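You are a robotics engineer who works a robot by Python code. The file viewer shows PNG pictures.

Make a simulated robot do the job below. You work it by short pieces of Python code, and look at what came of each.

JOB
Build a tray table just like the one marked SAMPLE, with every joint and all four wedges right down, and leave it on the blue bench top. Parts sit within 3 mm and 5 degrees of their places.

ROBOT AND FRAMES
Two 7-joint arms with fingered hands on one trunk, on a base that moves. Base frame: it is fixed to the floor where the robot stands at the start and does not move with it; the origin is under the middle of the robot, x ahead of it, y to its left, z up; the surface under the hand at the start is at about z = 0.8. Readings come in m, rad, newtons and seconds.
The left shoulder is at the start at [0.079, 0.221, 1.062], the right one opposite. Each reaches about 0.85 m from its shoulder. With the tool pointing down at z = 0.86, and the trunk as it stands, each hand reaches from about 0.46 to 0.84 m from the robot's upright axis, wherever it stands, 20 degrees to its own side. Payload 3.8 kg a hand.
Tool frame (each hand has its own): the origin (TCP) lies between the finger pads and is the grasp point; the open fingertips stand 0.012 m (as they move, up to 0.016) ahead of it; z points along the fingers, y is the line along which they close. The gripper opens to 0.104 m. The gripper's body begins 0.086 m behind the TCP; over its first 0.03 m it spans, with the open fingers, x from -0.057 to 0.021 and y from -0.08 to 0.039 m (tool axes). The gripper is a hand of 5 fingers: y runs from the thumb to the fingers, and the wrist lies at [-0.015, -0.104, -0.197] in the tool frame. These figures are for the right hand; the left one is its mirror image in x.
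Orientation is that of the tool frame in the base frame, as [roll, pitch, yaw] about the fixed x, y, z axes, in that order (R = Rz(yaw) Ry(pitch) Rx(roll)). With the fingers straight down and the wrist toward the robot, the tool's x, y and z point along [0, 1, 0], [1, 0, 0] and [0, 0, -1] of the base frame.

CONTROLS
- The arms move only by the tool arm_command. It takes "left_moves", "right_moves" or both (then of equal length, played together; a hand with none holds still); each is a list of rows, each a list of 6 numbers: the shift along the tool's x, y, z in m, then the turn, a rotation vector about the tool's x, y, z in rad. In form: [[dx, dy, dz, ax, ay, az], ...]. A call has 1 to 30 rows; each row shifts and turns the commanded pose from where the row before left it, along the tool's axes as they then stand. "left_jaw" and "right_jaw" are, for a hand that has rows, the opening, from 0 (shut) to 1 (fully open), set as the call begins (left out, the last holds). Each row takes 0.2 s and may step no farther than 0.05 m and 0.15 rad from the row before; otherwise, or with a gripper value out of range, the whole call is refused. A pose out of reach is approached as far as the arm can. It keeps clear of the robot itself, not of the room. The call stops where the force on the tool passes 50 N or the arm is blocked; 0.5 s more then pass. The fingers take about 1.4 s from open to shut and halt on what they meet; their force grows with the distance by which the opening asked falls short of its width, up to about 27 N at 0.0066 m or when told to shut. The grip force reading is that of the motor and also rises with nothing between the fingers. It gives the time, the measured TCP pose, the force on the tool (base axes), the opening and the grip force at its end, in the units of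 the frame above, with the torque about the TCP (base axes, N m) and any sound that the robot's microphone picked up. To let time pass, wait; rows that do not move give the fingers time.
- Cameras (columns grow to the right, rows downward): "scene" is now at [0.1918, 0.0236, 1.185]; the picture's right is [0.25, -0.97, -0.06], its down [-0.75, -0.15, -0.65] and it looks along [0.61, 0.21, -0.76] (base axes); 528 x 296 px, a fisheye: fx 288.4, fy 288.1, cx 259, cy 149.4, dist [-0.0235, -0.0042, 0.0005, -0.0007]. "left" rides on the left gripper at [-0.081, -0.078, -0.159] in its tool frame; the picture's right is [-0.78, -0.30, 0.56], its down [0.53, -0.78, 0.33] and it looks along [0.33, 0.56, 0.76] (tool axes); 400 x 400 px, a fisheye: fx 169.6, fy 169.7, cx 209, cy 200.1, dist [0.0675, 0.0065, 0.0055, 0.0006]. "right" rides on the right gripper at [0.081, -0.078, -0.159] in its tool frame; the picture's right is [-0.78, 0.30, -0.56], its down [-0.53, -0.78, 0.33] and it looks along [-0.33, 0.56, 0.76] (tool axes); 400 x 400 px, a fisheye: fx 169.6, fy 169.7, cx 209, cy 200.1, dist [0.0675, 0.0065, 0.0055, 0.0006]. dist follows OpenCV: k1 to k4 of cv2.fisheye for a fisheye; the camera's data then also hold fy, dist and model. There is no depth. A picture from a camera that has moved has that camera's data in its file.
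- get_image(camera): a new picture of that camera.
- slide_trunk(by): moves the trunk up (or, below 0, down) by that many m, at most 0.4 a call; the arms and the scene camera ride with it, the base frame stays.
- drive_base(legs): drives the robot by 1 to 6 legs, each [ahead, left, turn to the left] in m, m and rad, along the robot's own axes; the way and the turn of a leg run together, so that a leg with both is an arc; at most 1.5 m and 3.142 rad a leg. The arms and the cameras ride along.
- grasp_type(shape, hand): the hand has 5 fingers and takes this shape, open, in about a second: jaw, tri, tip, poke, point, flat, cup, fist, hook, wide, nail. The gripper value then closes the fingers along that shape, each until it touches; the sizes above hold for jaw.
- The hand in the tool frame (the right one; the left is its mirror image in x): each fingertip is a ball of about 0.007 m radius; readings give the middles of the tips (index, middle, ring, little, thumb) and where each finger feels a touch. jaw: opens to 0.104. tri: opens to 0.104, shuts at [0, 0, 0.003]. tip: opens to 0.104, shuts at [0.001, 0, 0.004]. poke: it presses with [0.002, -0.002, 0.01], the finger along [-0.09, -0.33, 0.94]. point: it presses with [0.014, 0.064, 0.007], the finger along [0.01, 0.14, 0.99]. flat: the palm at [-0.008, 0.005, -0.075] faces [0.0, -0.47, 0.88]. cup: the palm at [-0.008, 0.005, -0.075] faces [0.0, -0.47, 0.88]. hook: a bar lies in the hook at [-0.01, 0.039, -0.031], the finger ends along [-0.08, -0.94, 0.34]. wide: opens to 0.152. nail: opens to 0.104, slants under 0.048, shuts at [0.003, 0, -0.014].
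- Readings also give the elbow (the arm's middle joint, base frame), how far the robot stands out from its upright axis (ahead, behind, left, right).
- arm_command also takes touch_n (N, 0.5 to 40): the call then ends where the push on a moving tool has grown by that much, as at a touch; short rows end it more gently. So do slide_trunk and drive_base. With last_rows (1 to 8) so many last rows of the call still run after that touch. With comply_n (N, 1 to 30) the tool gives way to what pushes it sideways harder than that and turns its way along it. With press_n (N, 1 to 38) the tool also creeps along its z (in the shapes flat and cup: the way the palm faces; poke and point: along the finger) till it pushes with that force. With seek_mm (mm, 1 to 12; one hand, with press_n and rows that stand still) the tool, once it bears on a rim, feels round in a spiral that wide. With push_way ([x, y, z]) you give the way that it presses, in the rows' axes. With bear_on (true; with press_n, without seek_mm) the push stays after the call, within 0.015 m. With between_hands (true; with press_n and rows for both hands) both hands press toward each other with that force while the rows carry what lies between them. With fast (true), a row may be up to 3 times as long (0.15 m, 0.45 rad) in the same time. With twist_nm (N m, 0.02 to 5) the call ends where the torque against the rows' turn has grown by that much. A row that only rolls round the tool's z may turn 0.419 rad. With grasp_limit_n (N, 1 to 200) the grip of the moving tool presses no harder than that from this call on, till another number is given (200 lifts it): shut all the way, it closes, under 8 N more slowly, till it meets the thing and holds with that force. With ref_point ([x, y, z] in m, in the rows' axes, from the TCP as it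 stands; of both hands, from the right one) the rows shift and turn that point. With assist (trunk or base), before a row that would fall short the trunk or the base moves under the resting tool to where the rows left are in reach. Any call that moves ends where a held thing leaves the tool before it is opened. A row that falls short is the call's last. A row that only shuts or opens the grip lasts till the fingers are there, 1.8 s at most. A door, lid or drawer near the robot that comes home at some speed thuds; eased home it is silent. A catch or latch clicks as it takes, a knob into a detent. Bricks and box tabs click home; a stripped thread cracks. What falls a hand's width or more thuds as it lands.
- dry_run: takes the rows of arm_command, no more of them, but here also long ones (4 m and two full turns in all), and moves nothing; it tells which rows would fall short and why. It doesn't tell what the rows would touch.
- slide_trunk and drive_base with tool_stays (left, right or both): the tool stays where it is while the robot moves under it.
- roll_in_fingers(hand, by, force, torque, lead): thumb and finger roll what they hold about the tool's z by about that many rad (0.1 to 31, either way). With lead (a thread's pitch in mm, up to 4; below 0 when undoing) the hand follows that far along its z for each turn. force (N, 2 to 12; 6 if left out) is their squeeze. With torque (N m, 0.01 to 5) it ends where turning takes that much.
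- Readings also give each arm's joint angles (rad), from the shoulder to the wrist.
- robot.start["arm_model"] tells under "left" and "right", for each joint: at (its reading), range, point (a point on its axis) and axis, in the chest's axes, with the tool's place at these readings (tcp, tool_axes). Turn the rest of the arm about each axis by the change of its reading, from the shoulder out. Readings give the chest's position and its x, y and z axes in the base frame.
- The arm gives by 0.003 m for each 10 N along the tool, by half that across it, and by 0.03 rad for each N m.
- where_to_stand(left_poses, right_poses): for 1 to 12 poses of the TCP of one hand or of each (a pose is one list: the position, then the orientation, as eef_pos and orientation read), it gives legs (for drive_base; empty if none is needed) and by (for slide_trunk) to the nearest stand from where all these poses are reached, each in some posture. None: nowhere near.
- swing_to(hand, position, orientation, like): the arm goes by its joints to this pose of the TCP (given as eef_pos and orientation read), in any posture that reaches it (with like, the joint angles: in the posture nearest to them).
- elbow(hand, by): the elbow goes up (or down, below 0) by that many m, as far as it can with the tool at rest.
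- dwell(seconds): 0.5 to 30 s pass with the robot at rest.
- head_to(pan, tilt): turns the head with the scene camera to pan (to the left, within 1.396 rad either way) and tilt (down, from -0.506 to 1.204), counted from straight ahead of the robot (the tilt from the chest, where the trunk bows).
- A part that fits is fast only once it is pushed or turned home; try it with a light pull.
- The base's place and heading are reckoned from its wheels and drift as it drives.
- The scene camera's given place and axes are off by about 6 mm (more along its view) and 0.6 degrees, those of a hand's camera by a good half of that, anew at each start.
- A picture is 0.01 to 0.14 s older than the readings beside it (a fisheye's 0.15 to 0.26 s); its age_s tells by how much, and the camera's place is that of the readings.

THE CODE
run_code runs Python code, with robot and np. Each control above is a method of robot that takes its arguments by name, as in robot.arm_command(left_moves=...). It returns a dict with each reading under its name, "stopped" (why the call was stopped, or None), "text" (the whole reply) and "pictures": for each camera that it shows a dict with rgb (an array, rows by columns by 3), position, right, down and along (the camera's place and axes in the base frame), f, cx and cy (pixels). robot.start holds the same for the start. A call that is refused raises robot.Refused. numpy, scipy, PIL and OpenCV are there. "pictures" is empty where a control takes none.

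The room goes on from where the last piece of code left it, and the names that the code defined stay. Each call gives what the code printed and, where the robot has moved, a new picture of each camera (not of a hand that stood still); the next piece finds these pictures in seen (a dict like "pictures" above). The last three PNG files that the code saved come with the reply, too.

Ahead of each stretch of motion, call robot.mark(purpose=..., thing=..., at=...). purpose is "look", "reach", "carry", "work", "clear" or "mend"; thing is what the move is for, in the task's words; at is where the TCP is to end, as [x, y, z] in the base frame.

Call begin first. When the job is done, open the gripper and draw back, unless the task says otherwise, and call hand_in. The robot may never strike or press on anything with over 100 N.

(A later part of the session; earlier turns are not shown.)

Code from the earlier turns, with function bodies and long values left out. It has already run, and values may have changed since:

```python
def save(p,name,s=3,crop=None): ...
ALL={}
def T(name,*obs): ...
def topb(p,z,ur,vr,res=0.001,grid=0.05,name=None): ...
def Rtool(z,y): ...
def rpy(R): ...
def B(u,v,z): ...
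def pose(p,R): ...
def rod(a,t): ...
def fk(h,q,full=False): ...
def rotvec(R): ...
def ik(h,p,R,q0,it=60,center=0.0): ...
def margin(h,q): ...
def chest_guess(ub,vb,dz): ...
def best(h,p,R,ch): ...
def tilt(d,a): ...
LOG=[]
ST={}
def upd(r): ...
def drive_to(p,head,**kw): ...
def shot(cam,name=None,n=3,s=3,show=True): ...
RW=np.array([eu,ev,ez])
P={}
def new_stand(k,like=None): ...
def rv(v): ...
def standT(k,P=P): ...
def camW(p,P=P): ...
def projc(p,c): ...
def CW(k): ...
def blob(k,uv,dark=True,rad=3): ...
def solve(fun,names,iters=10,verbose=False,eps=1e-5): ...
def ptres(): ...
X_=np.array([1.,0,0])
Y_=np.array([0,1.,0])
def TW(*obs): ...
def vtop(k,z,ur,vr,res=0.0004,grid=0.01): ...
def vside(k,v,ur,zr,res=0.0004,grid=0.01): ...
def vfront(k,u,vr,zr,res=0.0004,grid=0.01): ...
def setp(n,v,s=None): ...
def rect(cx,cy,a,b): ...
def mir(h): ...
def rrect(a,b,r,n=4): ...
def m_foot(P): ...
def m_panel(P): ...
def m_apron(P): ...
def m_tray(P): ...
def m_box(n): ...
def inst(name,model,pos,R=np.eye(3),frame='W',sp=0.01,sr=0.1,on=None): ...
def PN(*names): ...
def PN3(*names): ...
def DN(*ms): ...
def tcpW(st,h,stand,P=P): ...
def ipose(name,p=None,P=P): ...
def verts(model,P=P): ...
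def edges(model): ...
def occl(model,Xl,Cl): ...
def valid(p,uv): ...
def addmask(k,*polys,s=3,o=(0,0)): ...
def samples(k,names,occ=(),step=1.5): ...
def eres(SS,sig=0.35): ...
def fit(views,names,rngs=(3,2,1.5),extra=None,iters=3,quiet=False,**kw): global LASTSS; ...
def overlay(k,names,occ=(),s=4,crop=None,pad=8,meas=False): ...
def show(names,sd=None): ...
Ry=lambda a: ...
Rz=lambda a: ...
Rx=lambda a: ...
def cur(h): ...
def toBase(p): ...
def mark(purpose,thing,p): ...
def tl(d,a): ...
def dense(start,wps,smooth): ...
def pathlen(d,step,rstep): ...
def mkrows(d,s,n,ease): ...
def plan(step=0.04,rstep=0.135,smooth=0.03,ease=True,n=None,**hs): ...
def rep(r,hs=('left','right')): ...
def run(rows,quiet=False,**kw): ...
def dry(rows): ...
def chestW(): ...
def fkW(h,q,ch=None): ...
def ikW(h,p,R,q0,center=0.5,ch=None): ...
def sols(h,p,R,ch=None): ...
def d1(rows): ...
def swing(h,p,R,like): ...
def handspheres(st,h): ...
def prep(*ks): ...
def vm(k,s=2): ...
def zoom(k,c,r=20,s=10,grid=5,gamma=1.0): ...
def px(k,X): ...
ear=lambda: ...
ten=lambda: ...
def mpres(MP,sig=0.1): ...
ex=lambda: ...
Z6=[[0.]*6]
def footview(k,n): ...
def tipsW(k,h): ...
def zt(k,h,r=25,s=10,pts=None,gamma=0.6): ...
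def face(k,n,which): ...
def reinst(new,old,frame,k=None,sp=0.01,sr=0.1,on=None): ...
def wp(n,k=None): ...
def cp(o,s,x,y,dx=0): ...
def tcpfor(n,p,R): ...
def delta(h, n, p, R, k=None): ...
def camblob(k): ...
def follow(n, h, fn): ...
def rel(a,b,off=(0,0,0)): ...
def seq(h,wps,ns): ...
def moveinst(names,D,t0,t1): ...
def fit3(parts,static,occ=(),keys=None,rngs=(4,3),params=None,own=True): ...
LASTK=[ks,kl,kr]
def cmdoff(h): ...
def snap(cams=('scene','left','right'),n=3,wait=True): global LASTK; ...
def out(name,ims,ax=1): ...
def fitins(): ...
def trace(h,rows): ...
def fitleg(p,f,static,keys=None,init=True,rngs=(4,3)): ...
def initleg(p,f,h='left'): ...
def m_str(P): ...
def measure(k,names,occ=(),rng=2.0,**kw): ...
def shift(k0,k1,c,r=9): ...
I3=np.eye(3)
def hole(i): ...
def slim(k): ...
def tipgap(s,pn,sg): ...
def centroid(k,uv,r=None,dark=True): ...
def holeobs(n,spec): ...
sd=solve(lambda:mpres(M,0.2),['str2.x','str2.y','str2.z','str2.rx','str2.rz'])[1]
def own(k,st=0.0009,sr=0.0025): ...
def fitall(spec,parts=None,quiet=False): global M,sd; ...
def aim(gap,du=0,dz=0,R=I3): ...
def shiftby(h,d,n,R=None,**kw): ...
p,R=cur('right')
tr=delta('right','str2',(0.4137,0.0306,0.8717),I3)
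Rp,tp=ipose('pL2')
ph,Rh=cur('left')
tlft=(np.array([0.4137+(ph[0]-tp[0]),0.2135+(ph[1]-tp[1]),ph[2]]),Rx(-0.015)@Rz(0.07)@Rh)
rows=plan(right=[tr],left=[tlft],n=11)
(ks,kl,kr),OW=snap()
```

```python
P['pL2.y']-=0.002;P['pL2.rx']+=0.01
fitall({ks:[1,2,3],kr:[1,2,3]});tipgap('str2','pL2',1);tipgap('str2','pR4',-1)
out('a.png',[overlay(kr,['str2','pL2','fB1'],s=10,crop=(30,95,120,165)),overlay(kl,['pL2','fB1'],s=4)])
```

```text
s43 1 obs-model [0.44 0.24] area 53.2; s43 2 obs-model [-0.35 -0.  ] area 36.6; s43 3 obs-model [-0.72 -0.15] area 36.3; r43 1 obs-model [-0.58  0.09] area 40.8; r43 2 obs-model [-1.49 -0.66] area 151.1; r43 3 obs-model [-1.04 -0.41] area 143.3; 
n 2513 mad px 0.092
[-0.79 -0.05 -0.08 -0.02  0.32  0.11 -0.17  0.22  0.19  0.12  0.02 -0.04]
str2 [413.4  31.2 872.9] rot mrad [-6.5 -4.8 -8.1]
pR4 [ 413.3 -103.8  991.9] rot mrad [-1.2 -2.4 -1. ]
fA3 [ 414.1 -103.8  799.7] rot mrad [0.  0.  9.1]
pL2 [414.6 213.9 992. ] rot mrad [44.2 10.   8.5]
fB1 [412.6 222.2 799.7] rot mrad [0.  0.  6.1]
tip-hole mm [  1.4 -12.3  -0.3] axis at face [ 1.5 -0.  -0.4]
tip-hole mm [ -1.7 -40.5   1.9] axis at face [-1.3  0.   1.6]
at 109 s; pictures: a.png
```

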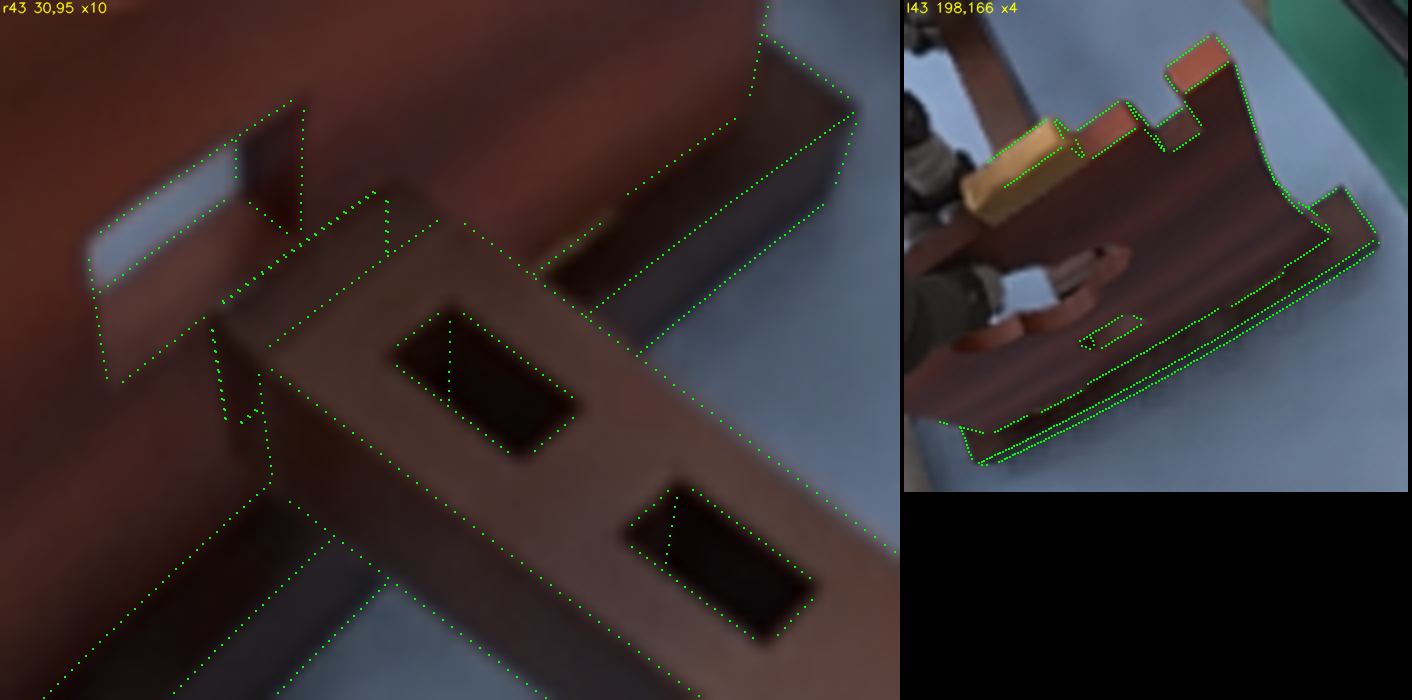

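```python
p,R=cur('left')
follow('pL2','left',lambda:run(seq('left',[(p+[0.0014,-0.007,-0.0003],R),(p+[0.0014,-0.021,-0.0003],R)],[2,5]),quiet=True))
P['fB1.y']-=0.021;P['fB1.x']+=0.001
(ks,kl,kr),OW=snap()
fitall({ks:[1,2],kr:[1,2,3]});tipgap('str2','pL2',1);tipgap('str2','pR4',-1)
out('a.png',[overlay(kr,['str2','pL2','fB1'],s=8,crop=(30,95,140,185)),overlay(kl,['pL2','fB1'],s=4)])
```

```text
s44 1 obs-model [1.22 0.26] area 54.9; s44 2 obs-model [-0.5  -0.28] area 37.8; r44 1 obs-model [0.65 0.5 ] area 50.0; r44 2 obs-model [-0.87 -0.59] area 153.1; r44 3 obs-model [-0.29 -0.34] area 141.3; 
n 2337 mad px 0.103
[-0.94 -0.06  0.35  0.04 -0.41  0.42  0.23  0.12 -0.19 -0.17]
str2 [412.9  31.3 873.1] rot mrad [-10.8  -7.6 -13.3]
pR4 [ 413.3 -103.9  991.5] rot mrad [-1.5 -2.4 -1.6]
fA3 [ 414.  -103.8  799.7] rot mrad [0.  0.  7.6]
pL2 [415.5 191.7 990.4] rot mrad [74.   1.7  7.1]
fB1 [414.8 202.9 799.7] rot mrad [  0.    0.  -21.4]
tip-hole mm [-0.1  6.4  0.7] axis at face [-0.2  0.   0.7]
tip-hole mm [ -3.  -40.3   3.3] axis at face [-2.4  0.1  2.8]
at 111 s; pictures: scene, left, a.png
```

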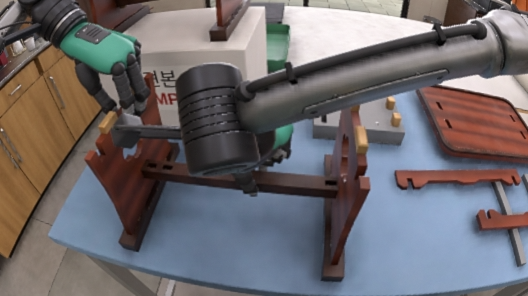

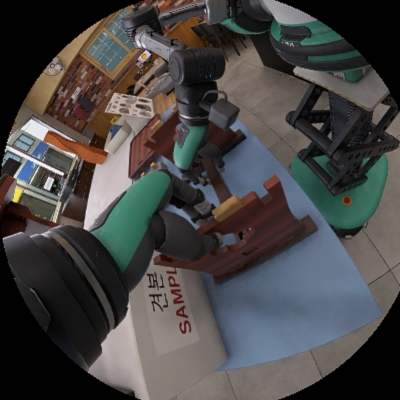

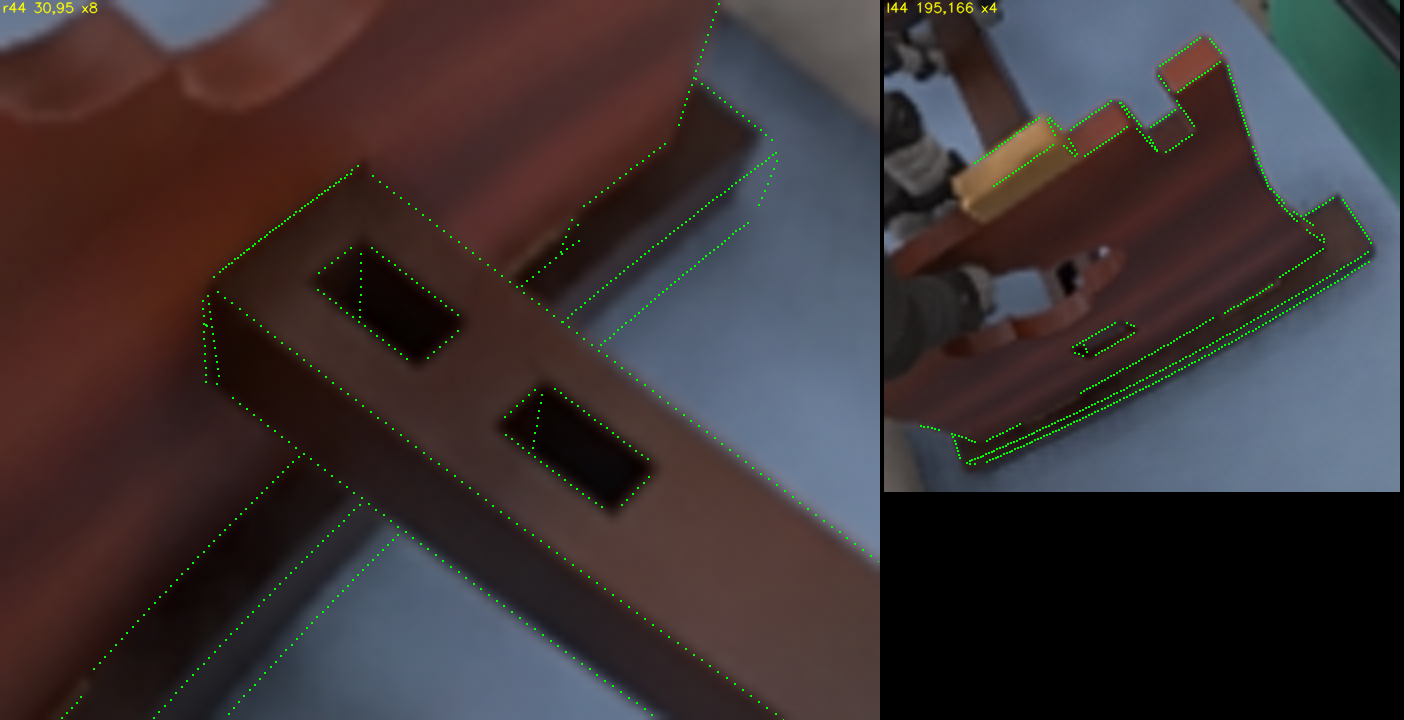

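```python
p,R=cur('left')
R0_,t0_=ipose('pL2')
run(seq('left',[(p+[-0.0005,-0.034,0.0],Rx(-0.05)@R)],[6]),quiet=True)
inst('fB1','foot',(0.4145,0.168,0),Rz(0),on='zb');initleg('pL2','fB1')
(ks,kl,kr),OW=snap();rep(LOG[-1],['left'])
out('a.png',[overlay(kr,['str2','pL2','fB1'],s=4,crop=(0,20,200,240)),overlay(kl,['pL2','fB1','str2'],s=4,crop=(180,140,340,300))]);out('b.png',[overlay(ks,['str2','pR4','fA3','pL2','fB1'],s=3)])
```

```text
t 113.4 stopped: None
  left [415.8 162.8 981.7] z [ 0.005 -0.074 -0.997] y [-0.032 -0.997  0.074] F [-0.5  8.6  1. ] T [0.1  0.01 0.  ] open 0.0039 grip 11.6 q [ 1.66  1.22 -1.07  1.85  2.19 -1.48 -0.9 ]
  > left_mean force: [-3.87, 7.78, 1.07]
  > left_touch: [[-0.0096, 0.0002, 0.0019], [0.0095, -0.0003, 0.002], -, -, [-0.0004, -0.0096, 0.004]]
  > right_mean force: [3.97, -5.81, -0.17]
  > right_touch: [[0.0083, 0.0108, 0.0036], [-0.0088, 0.011, 0.0022], -, -, [-0.002, -0.0132, 0.0035]]
at 113 s; pictures: scene, left, a.png, b.png
```

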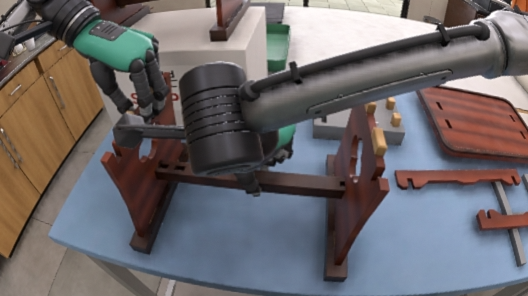

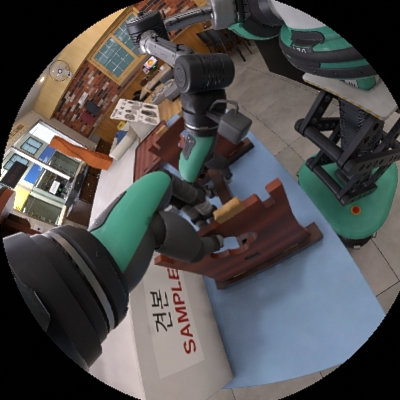

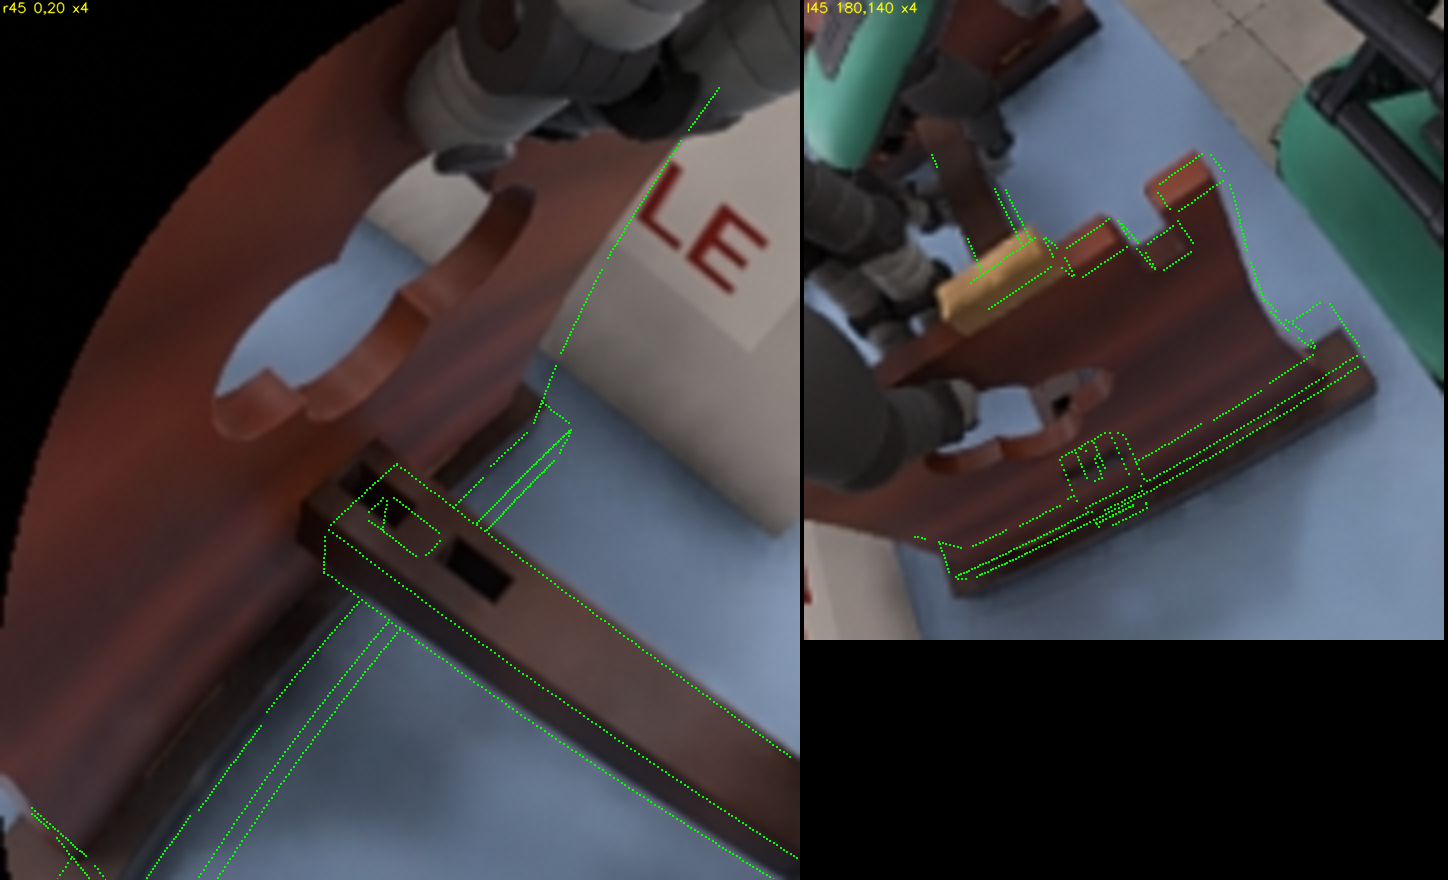

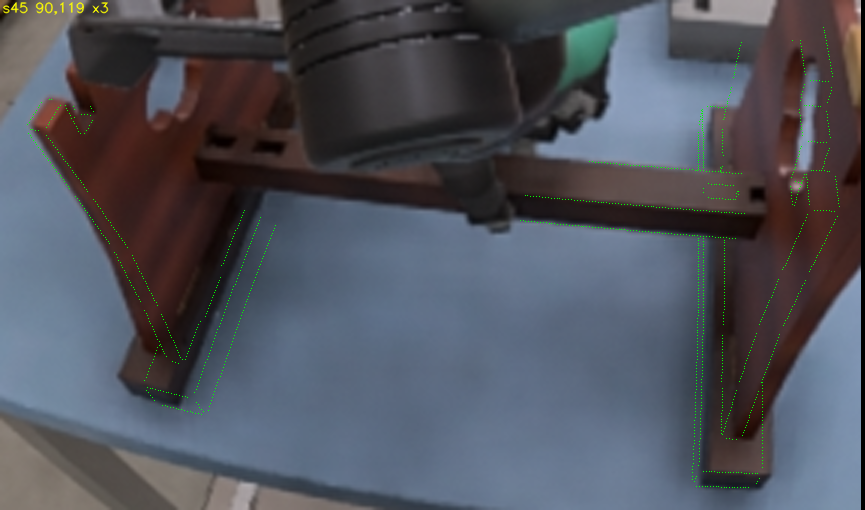

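```python
save(ALL[ks],'a.png',5,(80,40,400,296))
P['str2.y']-=0.020
M=holeobs('str2',{ks:[2,3],kr:[2]})
solve(lambda:mpres(M,0.3),['str2.x','str2.y','str2.z']);wp('str2')
inst('fB1','foot',(0.415,0.183,0.801),Rx(0.06));inst('pL2','panel',(0.415,0.163,0.991),Rx(0.11))
inst('fA3','foot',(0.414,-0.107,0.801),Rx(0.08));inst('pR4','panel',(0.414,-0.125,0.992),Rx(0.11))
out('b.png',[overlay(kr,['str2','pL2','fB1','pR4','fA3'],s=2),overlay(kl,['pL2','fB1','str2'],s=4,crop=(180,140,340,300))]);out('c.png',[overlay(ks,['str2','pR4','fA3','pL2','fB1'],s=4)])
```

```text
s45 2 obs-model [-0.35 -0.95] area 41.2; s45 3 obs-model [-0.7  -1.75] area 44.4; r45 2 obs-model [ 0.   -2.43] area 147.7; 
str2 [414.4  12.6 874.1] rot mrad [-10.8  -7.6 -13.3]
at 113 s; pictures: a.png, b.png, c.png
```

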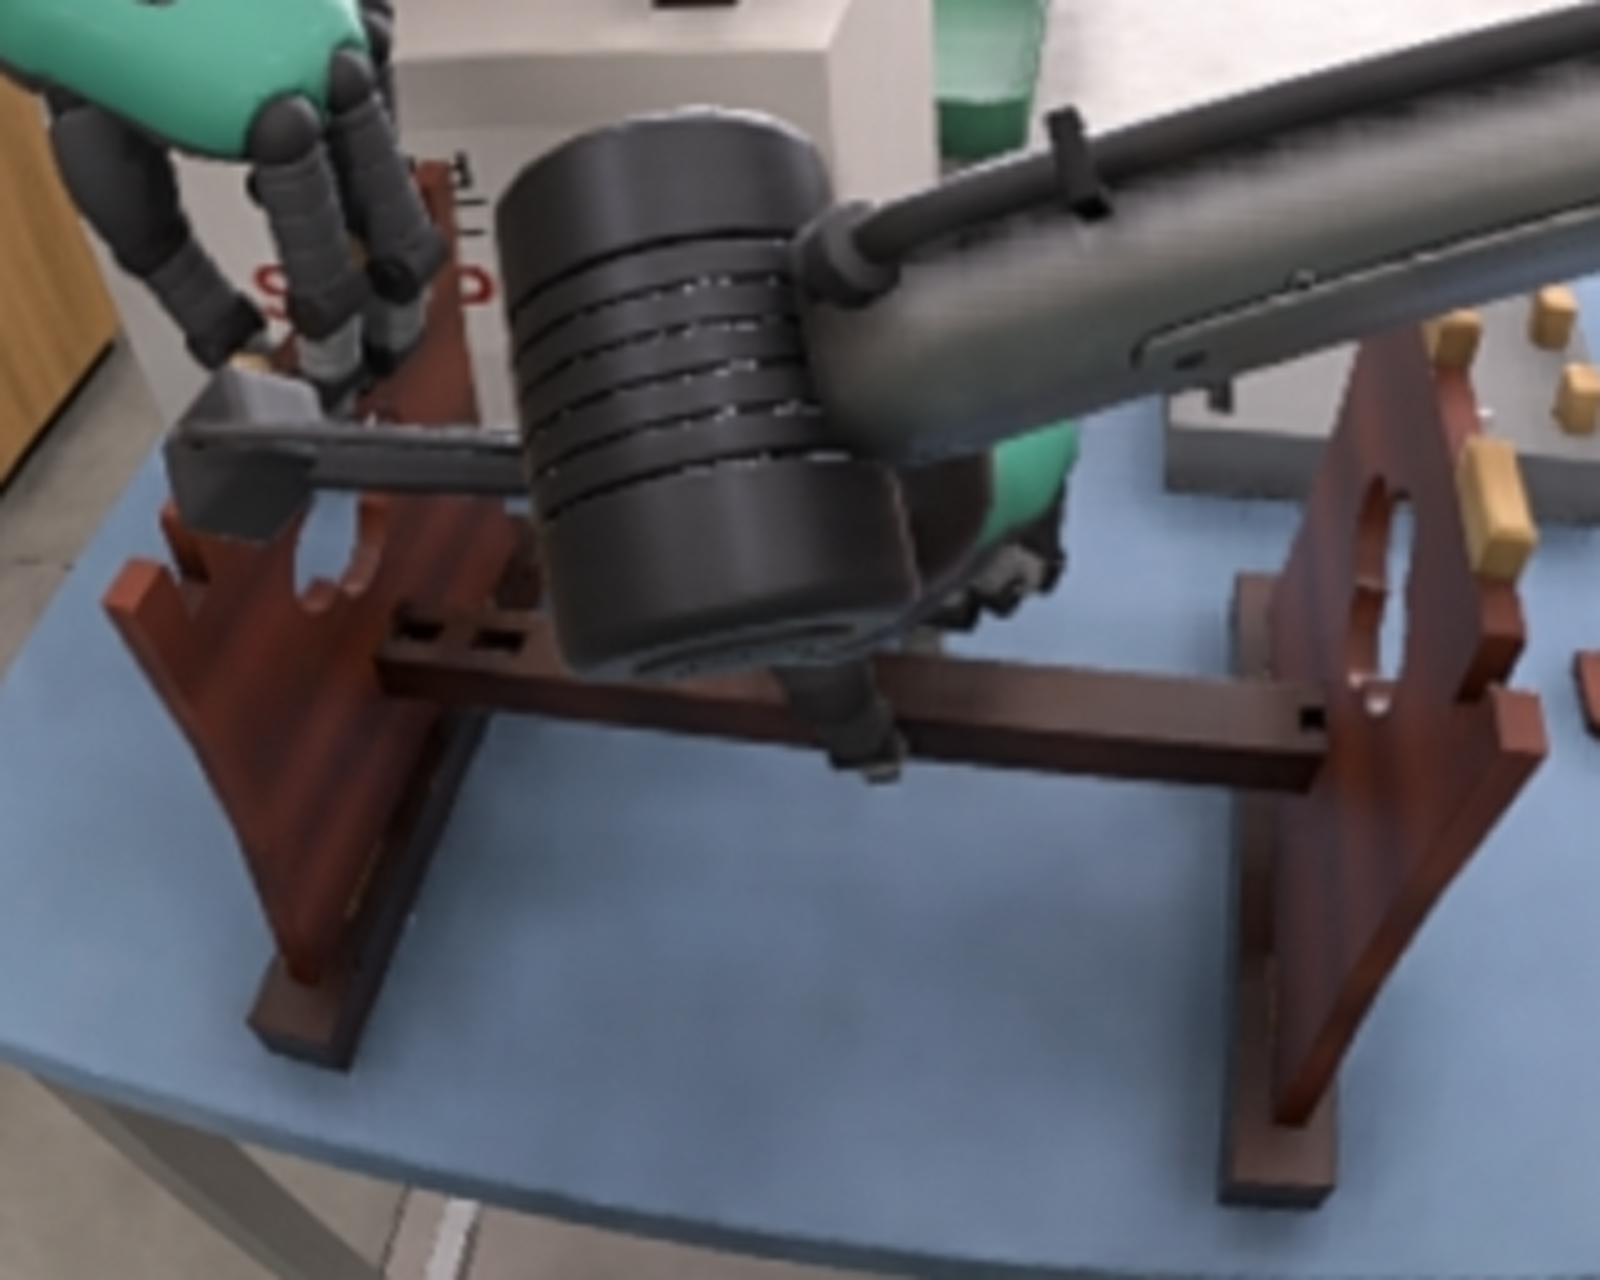

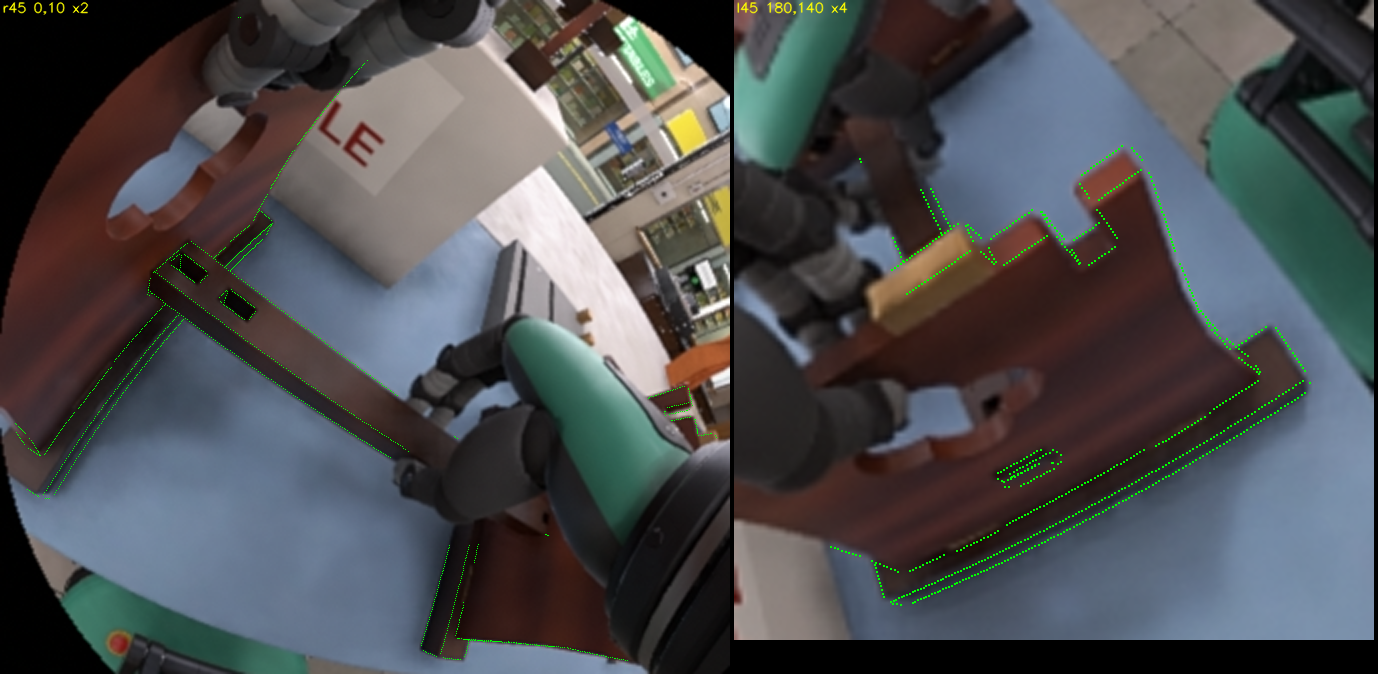

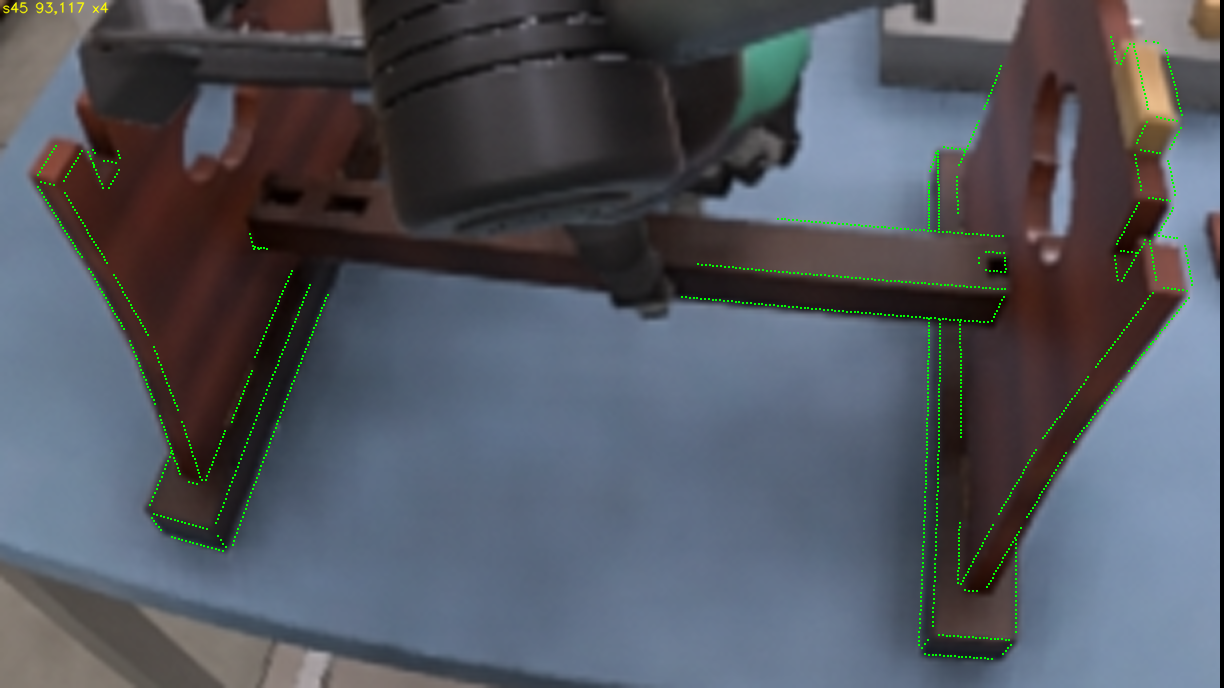

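```python
def fitfree(spec,feet6=True,rngs=(3,2,1.5),extra_parts=()):
    global sd,M
    M=holeobs('str2',spec) if spec else []
    VV={k:(['str2','pR4','pL2','fB1','fA3','sbox0','rack0','a1_0','a2_0']+list(extra_parts),[]) for k in LASTK}
    nm=PN('str2','pL2','pR4')+(PN('fB1','fA3') if feet6 else PN3('fB1','fA3'))
    ex=(lambda:np.repeat(mpres(M,0.3),6)) if M else None
    fit(VV,nm,rngs=rngs[:1],extra=ex,quiet=True)
    sd=fit(VV,nm+[n for k in LASTK for n in PN('o_'+k)],rngs=rngs[1:],extra=ex)
    for n in('str2','pR4','fA3','pL2','fB1'):wp(n)
P['pL2.x']+=0.002;P['pR4.z']-=0.002
fitfree({ks:[2,3],kr:[2]},rngs=(4,3,2,1.5));tipgap('str2','pL2',1);tipgap('str2','pR4',-1);print(np.round(1000*cmdoff('left'),1),np.round(1000*cmdoff('right'),1),RW@ST['right_ft_torque'])
```

```text
s45 2 obs-model [0.22 0.3 ] area 41.2; s45 3 obs-model [-0.15 -0.53] area 44.4; r45 2 obs-model [-0.05 -0.  ] area 147.7; 
n 2376 mad px 0.080
str2 [413.8  11.4 872.8] rot mrad [14.2  5.4 -1.4]
pR4 [ 413.  -122.7  991.2] rot mrad [83.1  0.9  1.2]
fA3 [ 413.2 -107.   801.3] rot mrad [23.4 -0.1 11.7]
pL2 [415.4 163.7 991.6] rot mrad [100.4   3.1 -15.7]
fB1 [415.1 182.7 800.4] rot mrad [ 43.2   1.9 -16. ]
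tip-hole mm [-1.1 11.3  3.2] axis at face [-1.1 -0.   3.1]
tip-hole mm [  0.6 -51.5  -2. ] axis at face [ 0.7  0.  -1.2]
[-0.7 -4.7 -1.6] [-0.3  1.2 -0.5] [-0.01554933  0.03947427 -0.02      ]
at 113 s; pictures: scene
```

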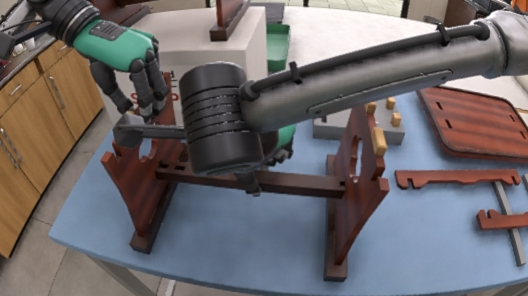

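```python
pl,Rl=cur('left');pr,Rr=cur('right')
mark("mend","leaning side panels",pl+[0,0.019,0])
rows=plan(left=[(pl+[0,0.0235,-0.0005],Rx(0.07)@Rl)],right=[(pr+[0,0.0075,-0.0005],Rr)],n=6)
run(rows)
(ks,kl,kr),OW=snap();rep(LOG[-1])
inst('fB1','foot',(0.415,0.183,0.7997),Rz(-0.015));initleg('pL2','fB1');inst('fA3','foot',(0.4132,-0.107,0.7997));inst('pR4','panel',(0.413,-0.108,0.991));P['str2.y']+=0.0085;P['str2.rx']-=0.014
out('b.png',[overlay(kr,['str2','pL2','fB1','pR4','fA3'],s=2),overlay(ks,['str2','pR4','fA3','pL2','fB1'],s=3)])
```

```text
t 114.9 stopped: None
  left [415.1 181.2 979.8] z [-0.    -0.013 -1.   ] y [-0.027 -1.     0.013] F [-0.4 -1.1  0.1] T [-0.04  0.04  0.  ] open 0.0044 grip 12.2 q [ 1.67  1.23 -1.07  1.83  2.16 -1.54 -0.91]
  right [415.4  25.8 875.1] z [ 0.022 -0.068 -0.997] y [1.    0.008 0.022] F [ 0.3 -0.7 -1.9] T [-0.01  0.    0.06] open 0.0192 grip 12.1 q [ 2.23  0.15 -1.87  1.95  1.23 -1.41  1.82]
  > left_touch: [[-0.0099, 0.0039, 0.0035], [0.0093, 0.003, 0.0033], -, -, [-0.0011, -0.0066, 0.0029]]
  > right_touch: [[0.0094, 0.0107, 0.0033], [-0.0096, 0.0107, 0.0031], -, -, [-0.0005, -0.0128, 0.0031]]
  > left joints allow a turn about the tool's z of: [2.094, -3.84]
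  > right joints allow a turn about the tool's z of: [1.222, -3.665]
t 115.5 stopped: None
  left [415.  181.1 979.8] z [-0.    -0.013 -1.   ] y [-0.027 -1.     0.013] F [-1. -1.  2.] T [-0.04  0.03  0.  ] open 0.0044 grip 12.1 q [ 1.67  1.23 -1.07  1.83  2.16 -1.54 -0.91]
  right [415.4  25.7 875.1] z [ 0.022 -0.068 -0.997] y [1.    0.007 0.022] F [ 0.1  0.6 -0.3] T [0.01 0.02 0.06] open 0.0192 grip 12.3 q [ 2.23  0.15 -1.87  1.95  1.23 -1.41  1.82]
  > left_mean force: [-0.58, 0.15, 0.61]
  > left_touch: [[-0.0107, 0.0029, 0.0041], [0.0088, 0.0028, 0.0029], -, -, [-0.0001, -0.007, 0.0032]]
  > right_mean force: [-0.29, 0.02, -0.92]
  > right_touch: [[0.009, 0.0114, 0.0042], [-0.0086, 0.0114, 0.0029], -, -, [-0.0002, -0.0125, 0.0036]]
at 115 s; pictures: scene, right, left, b.png
```

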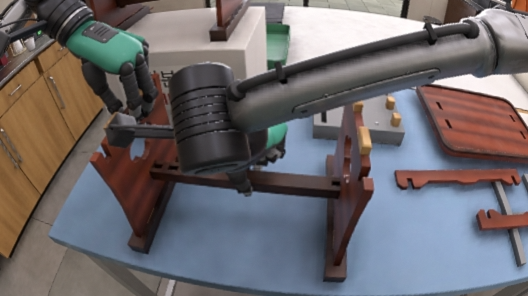

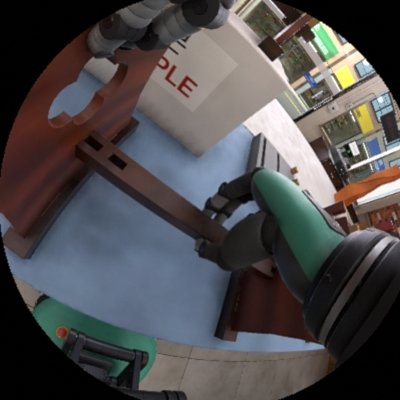

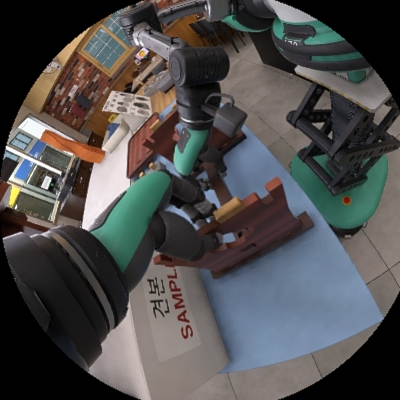

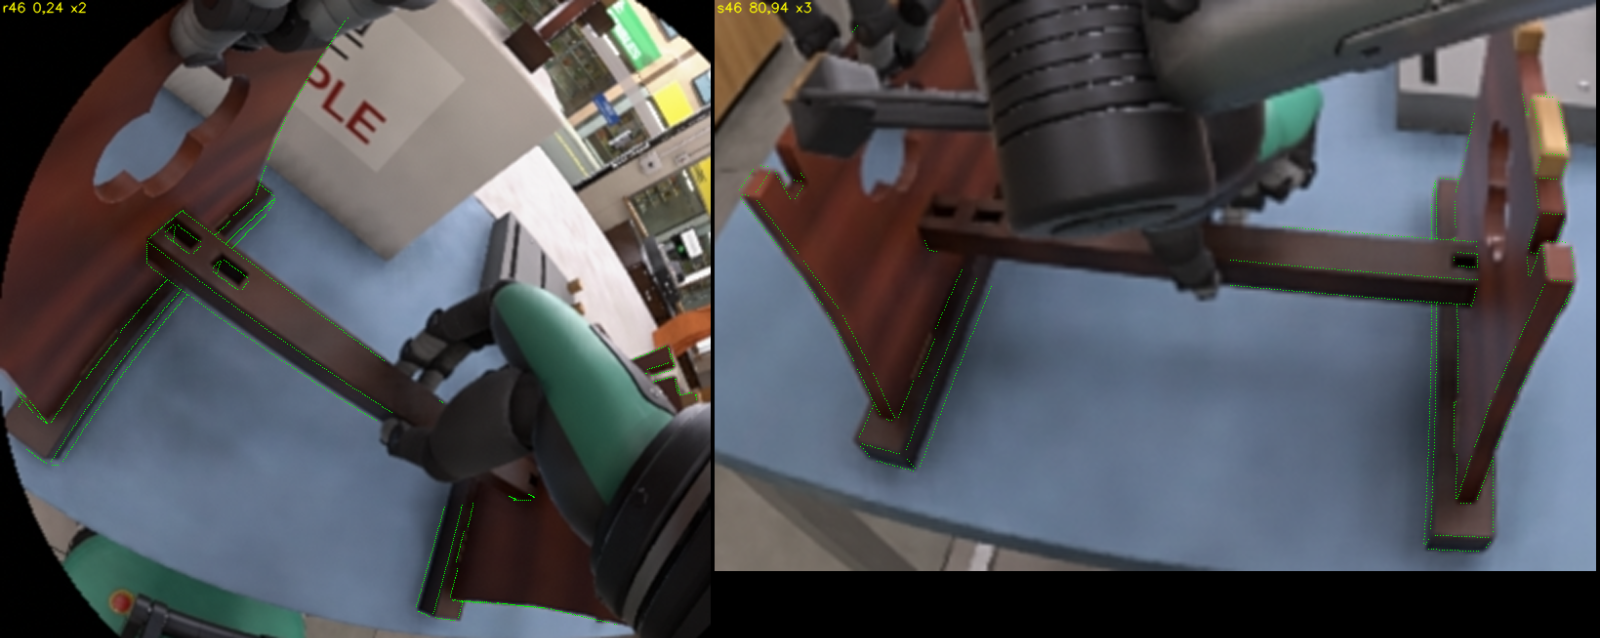

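```python
fitfree({ks:[2,3],kr:[2]},feet6=False);tipgap('str2','pL2',1);tipgap('str2','pR4',-1)
pl,Rl=cur('left')
run({'left_moves':Z6},left_jaw=0.42,quiet=True)
RW35=Rtool(tl(-Y_,35),X_)
vfoot=ipose('fA3')[1][1]
tr=delta('right','str2',(0.4137,vfoot+0.1345,0.8717),I3)
pl,Rl=cur('left')
wl=[(pl+[0,0.003,0.06],Rl),(np.array([0.42,0.29,1.03]),Rz(0.5)@Rl),(np.array([0.42,0.30,0.93]),RW35),(np.array([0.415,0.275,0.875]),RW35)]
rows=plan(left=wl,right=[tr],smooth=0.02,step=0.03)
t=robot.dry_run(**rows)['text'].split('\n')[0];print(len(rows['left_moves']),t)
if 'short' not in t:
    mark("reach","left foot",(0.415,0.212,0.812))
    follow('str2','right',lambda:run(rows))
    upd(robot.grasp_type(shape='tip',hand='left'));print(ST['left_fingertips'],ST['left_opening'])
    (ks,kl,kr),OW=snap()
    out('b.png',[overlay(kl,['str2','pL2','fB1'],s=3),overlay(ks,['str2','pR4','fA3','pL2','fB1'],s=3)])
```

```text
s46 2 obs-model [-1.45 -0.29] area 36.8; s46 3 obs-model [-0.91 -0.39] area 37.6; r46 2 obs-model [-0.59 -3.06] area 147.2; 
n 2316 mad px 0.093
str2 [413.1  21.9 873. ] rot mrad [ -5.8  -9.5 -14.7]
pR4 [ 412.9 -108.1  991. ] rot mrad [ 1.8  2.1 -0.2]
fA3 [ 413.3 -107.5  799.7] rot mrad [0. 0. 8.]
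pL2 [415.1 181.9 990.6] rot mrad [24.4 -0.5 -7.7]
fB1 [415.5 186.3 799.7] rot mrad [ 0.   0.  -9.5]
tip-hole mm [ 0.4 12.8  1.3] axis at face [0.3 0.  1.4]
tip-hole mm [ -2.1 -45.9   2.8] axis at face [-1.4  0.   2.5]
18 every row is in reach
t 121.4 stopped: None
  left [415.3 274.7 874.9] z [ 0.001 -0.572 -0.82 ] y [ 1.    -0.003  0.003] F [-0.1 -0.2  0.3] T [-0.    0.02  0.03] open 0.0427 grip 0.2 q [ 1.48  1.85 -1.39  2.11  2.07 -0.64  0.19]
  right [414.3  30.  874.3] z [ 0.021 -0.065 -0.998] y [1.    0.012 0.021] F [ 0.6 -1.2  2.6] T [-0.02  0.04  0.01] open 0.019 grip 11.5 q [ 2.24  0.14 -1.87  1.94  1.23 -1.4   1.82]
  > right_touch: [[0.0091, 0.0114, 0.0029], [-0.0093, 0.0112, 0.0026], -, -, [0.0006, -0.0134, 0.0036]]
  > left joints allow a turn about the tool's z of: [3.142, -2.793]
  > right joints allow a turn about the tool's z of: [1.745, -4.014]
[[0.0005, 0.0567, 0.0031], [0.009, -0.0046, -0.045], [0.0254, -0.007, -0.056], [0.0365, -0.0093, -0.0619], [-0.0004, -0.0586, 0.0023]] 0.096
at 125 s; pictures: scene, right, left, b.png
```

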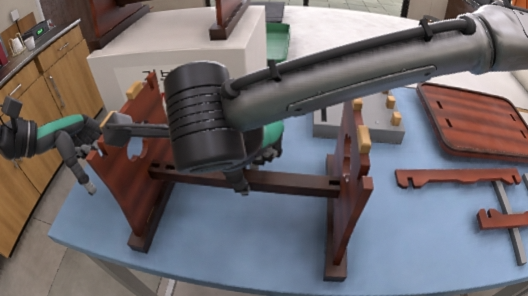

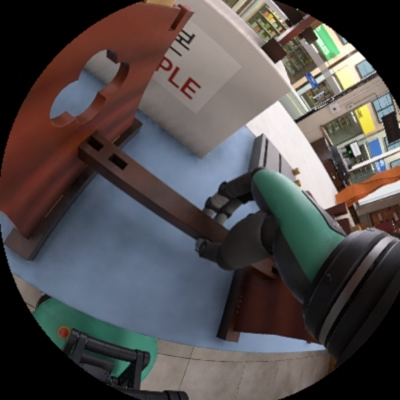

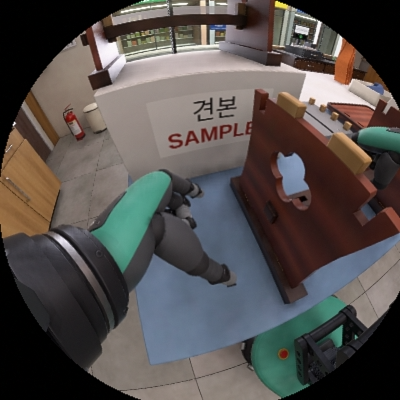

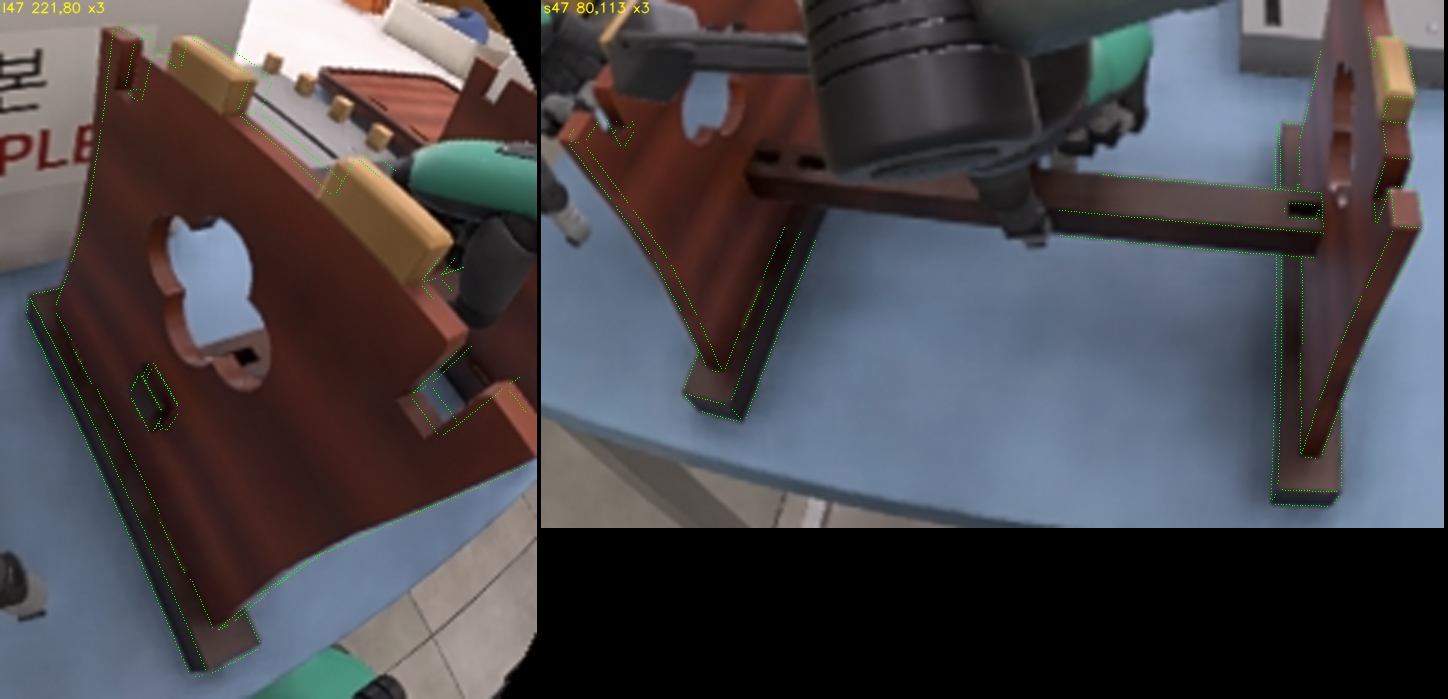

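```python
print(ST['right_mean force'])
P['pL2.rx']-=0.02;P['pL2.y']+=0.003
fitfree({ks:[2],kr:[2]},feet6=False);tipgap('str2','pL2',1);tipgap('str2','pR4',-1)
pr,Rr=cur('right')
vF=ipose('fB1')[1][1];vT=ipose('fA3')[1][1]+0.2678
a=(np.array([0.4155,vF+0.0148+0.0085+0.006,0.8135]),RW35)
run(plan(left=[(a[0]+[0,0.015,0.012],RW35),a],right=[(pr+[0,0,0.0009],Rr)],step=0.02,smooth=0.01))
upd(robot.dwell(seconds=0.5));print(ST['right_mean force'],ST['left_mean force'])
```

```text
[0.1, -0.82, 1.84]
s47 2 obs-model [-0.04 -0.42] area 35.4; r47 2 obs-model [-0.91 -1.11] area 150.0; 
n 2826 mad px 0.098
str2 [412.9  26.2 871.7] rot mrad [ 6.1  1.2 -2.8]
pR4 [ 412.6 -107.3  991. ] rot mrad [-0.9  3.2  0.8]
fA3 [ 412.9 -107.7  799.7] rot mrad [0.  0.  9.6]
pL2 [414.9 187.2 990.1] rot mrad [-4.3  0.3 -5.3]
fB1 [414.9 186.1 799.7] rot mrad [ 0.  0. -8.]
tip-hole mm [-1.5 15.2  2.4] axis at face [-1.5 -0.   2.3]
tip-hole mm [  0.2 -42.1  -0.6] axis at face [ 0.3  0.  -0.3]
t 128.3 stopped: None
  left [414.8 215.8 812.7] z [-0.002 -0.579 -0.816] y [ 1.    -0.006  0.002] F [ 0.6 -0.8 -0.5] T [0.01 0.03 0.02] open 0.0974 grip 0.1 q [ 1.33  1.74 -1.43  2.2   1.74 -0.41  0.46]
  right [414.3  30.  874.2] z [ 0.021 -0.065 -0.998] y [1.    0.012 0.021] F [-0.2 -1.4  1.6] T [-0.02 -0.    0.  ] open 0.0195 grip 12.3 q [ 2.24  0.14 -1.87  1.94  1.23 -1.4   1.82]
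  > right_touch: [[0.0089, 0.0109, 0.0042], [-0.009, 0.0111, 0.0032], -, -, [0.0003, -0.0132, 0.0028]]
  > left joints allow a turn about the tool's z of: [0.0, 0.0]
  > right joints allow a turn about the tool's z of: [1.745, -4.014]
[0.22, -0.89, 1.27] [-0.25, -0.47, 0.09]
at 129 s; pictures: scene, left
```

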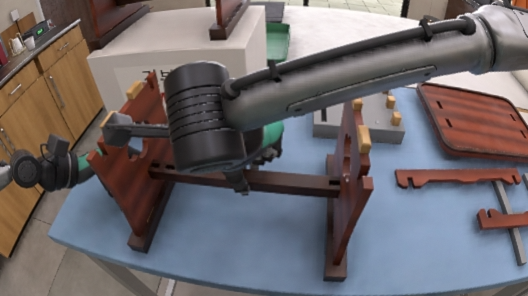

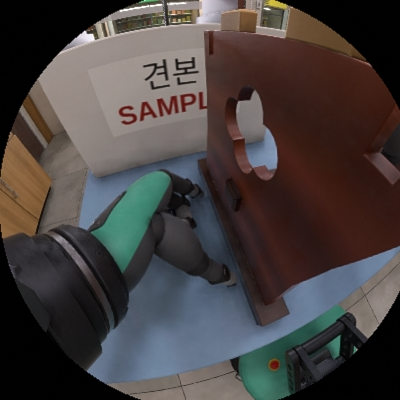

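```python
pr,Rr=cur('right');print(np.round(1000*cmdoff('right'),1))
shiftby('right',[0,0,0.0009],2,quiet=True);upd(robot.dwell(seconds=0.5));print(ST['right_mean force'],cur('right')[0])
if abs(ST['right_mean force'][2]+0.6)<1.0:
    pl,Rl=cur('left');tgt=np.array([0.4135,vT+0.0148+0.0085+0.003,0.8128])
    mark("work","left side panel onto the stretcher",tgt)
    run(seq('left',[(tgt,RW35)],[10]),touch_n=6)
    (ks,kl,kr),OW=snap()
    d=vT+0.003-ipose('fB1')[1][1];P['fB1.y']+=d;P['pL2.y']+=d
    out('b.png',[overlay(kl,['str2','pL2','fB1'],s=3,crop=(150,40,400,340)),overlay(ks,['str2','pR4','fA3','pL2','fB1'],s=3)])
```

```text
[ 0.3  1.6 -0.8]
[0.11, 0.11, -0.69] [0.41452838 0.03021306 0.8746    ]
t 134.9 stopped: None
  left [415.6 187.6 813.6] z [ 0.004 -0.569 -0.822] y [1.    0.004 0.002] F [0.  0.8 0.1] T [-0.01 -0.02 -0.01] open 0.0905 grip 0.1 q [ 1.3   1.7  -1.4   2.26  1.47 -0.41  0.75]
  > left_touch: [[-0.0053, 0.0584, 0.0058], -, -, -, [-0.006, -0.0593, 0.0058]]
  > right_touch: [[0.0092, 0.0108, 0.0038], [-0.0089, 0.0113, 0.0029], -, -, [0.0003, -0.0131, 0.0036]]
  > left joints allow a turn about the tool's z of: [0.0, -2.443]
at 137 s; pictures: scene, left, b.png
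```

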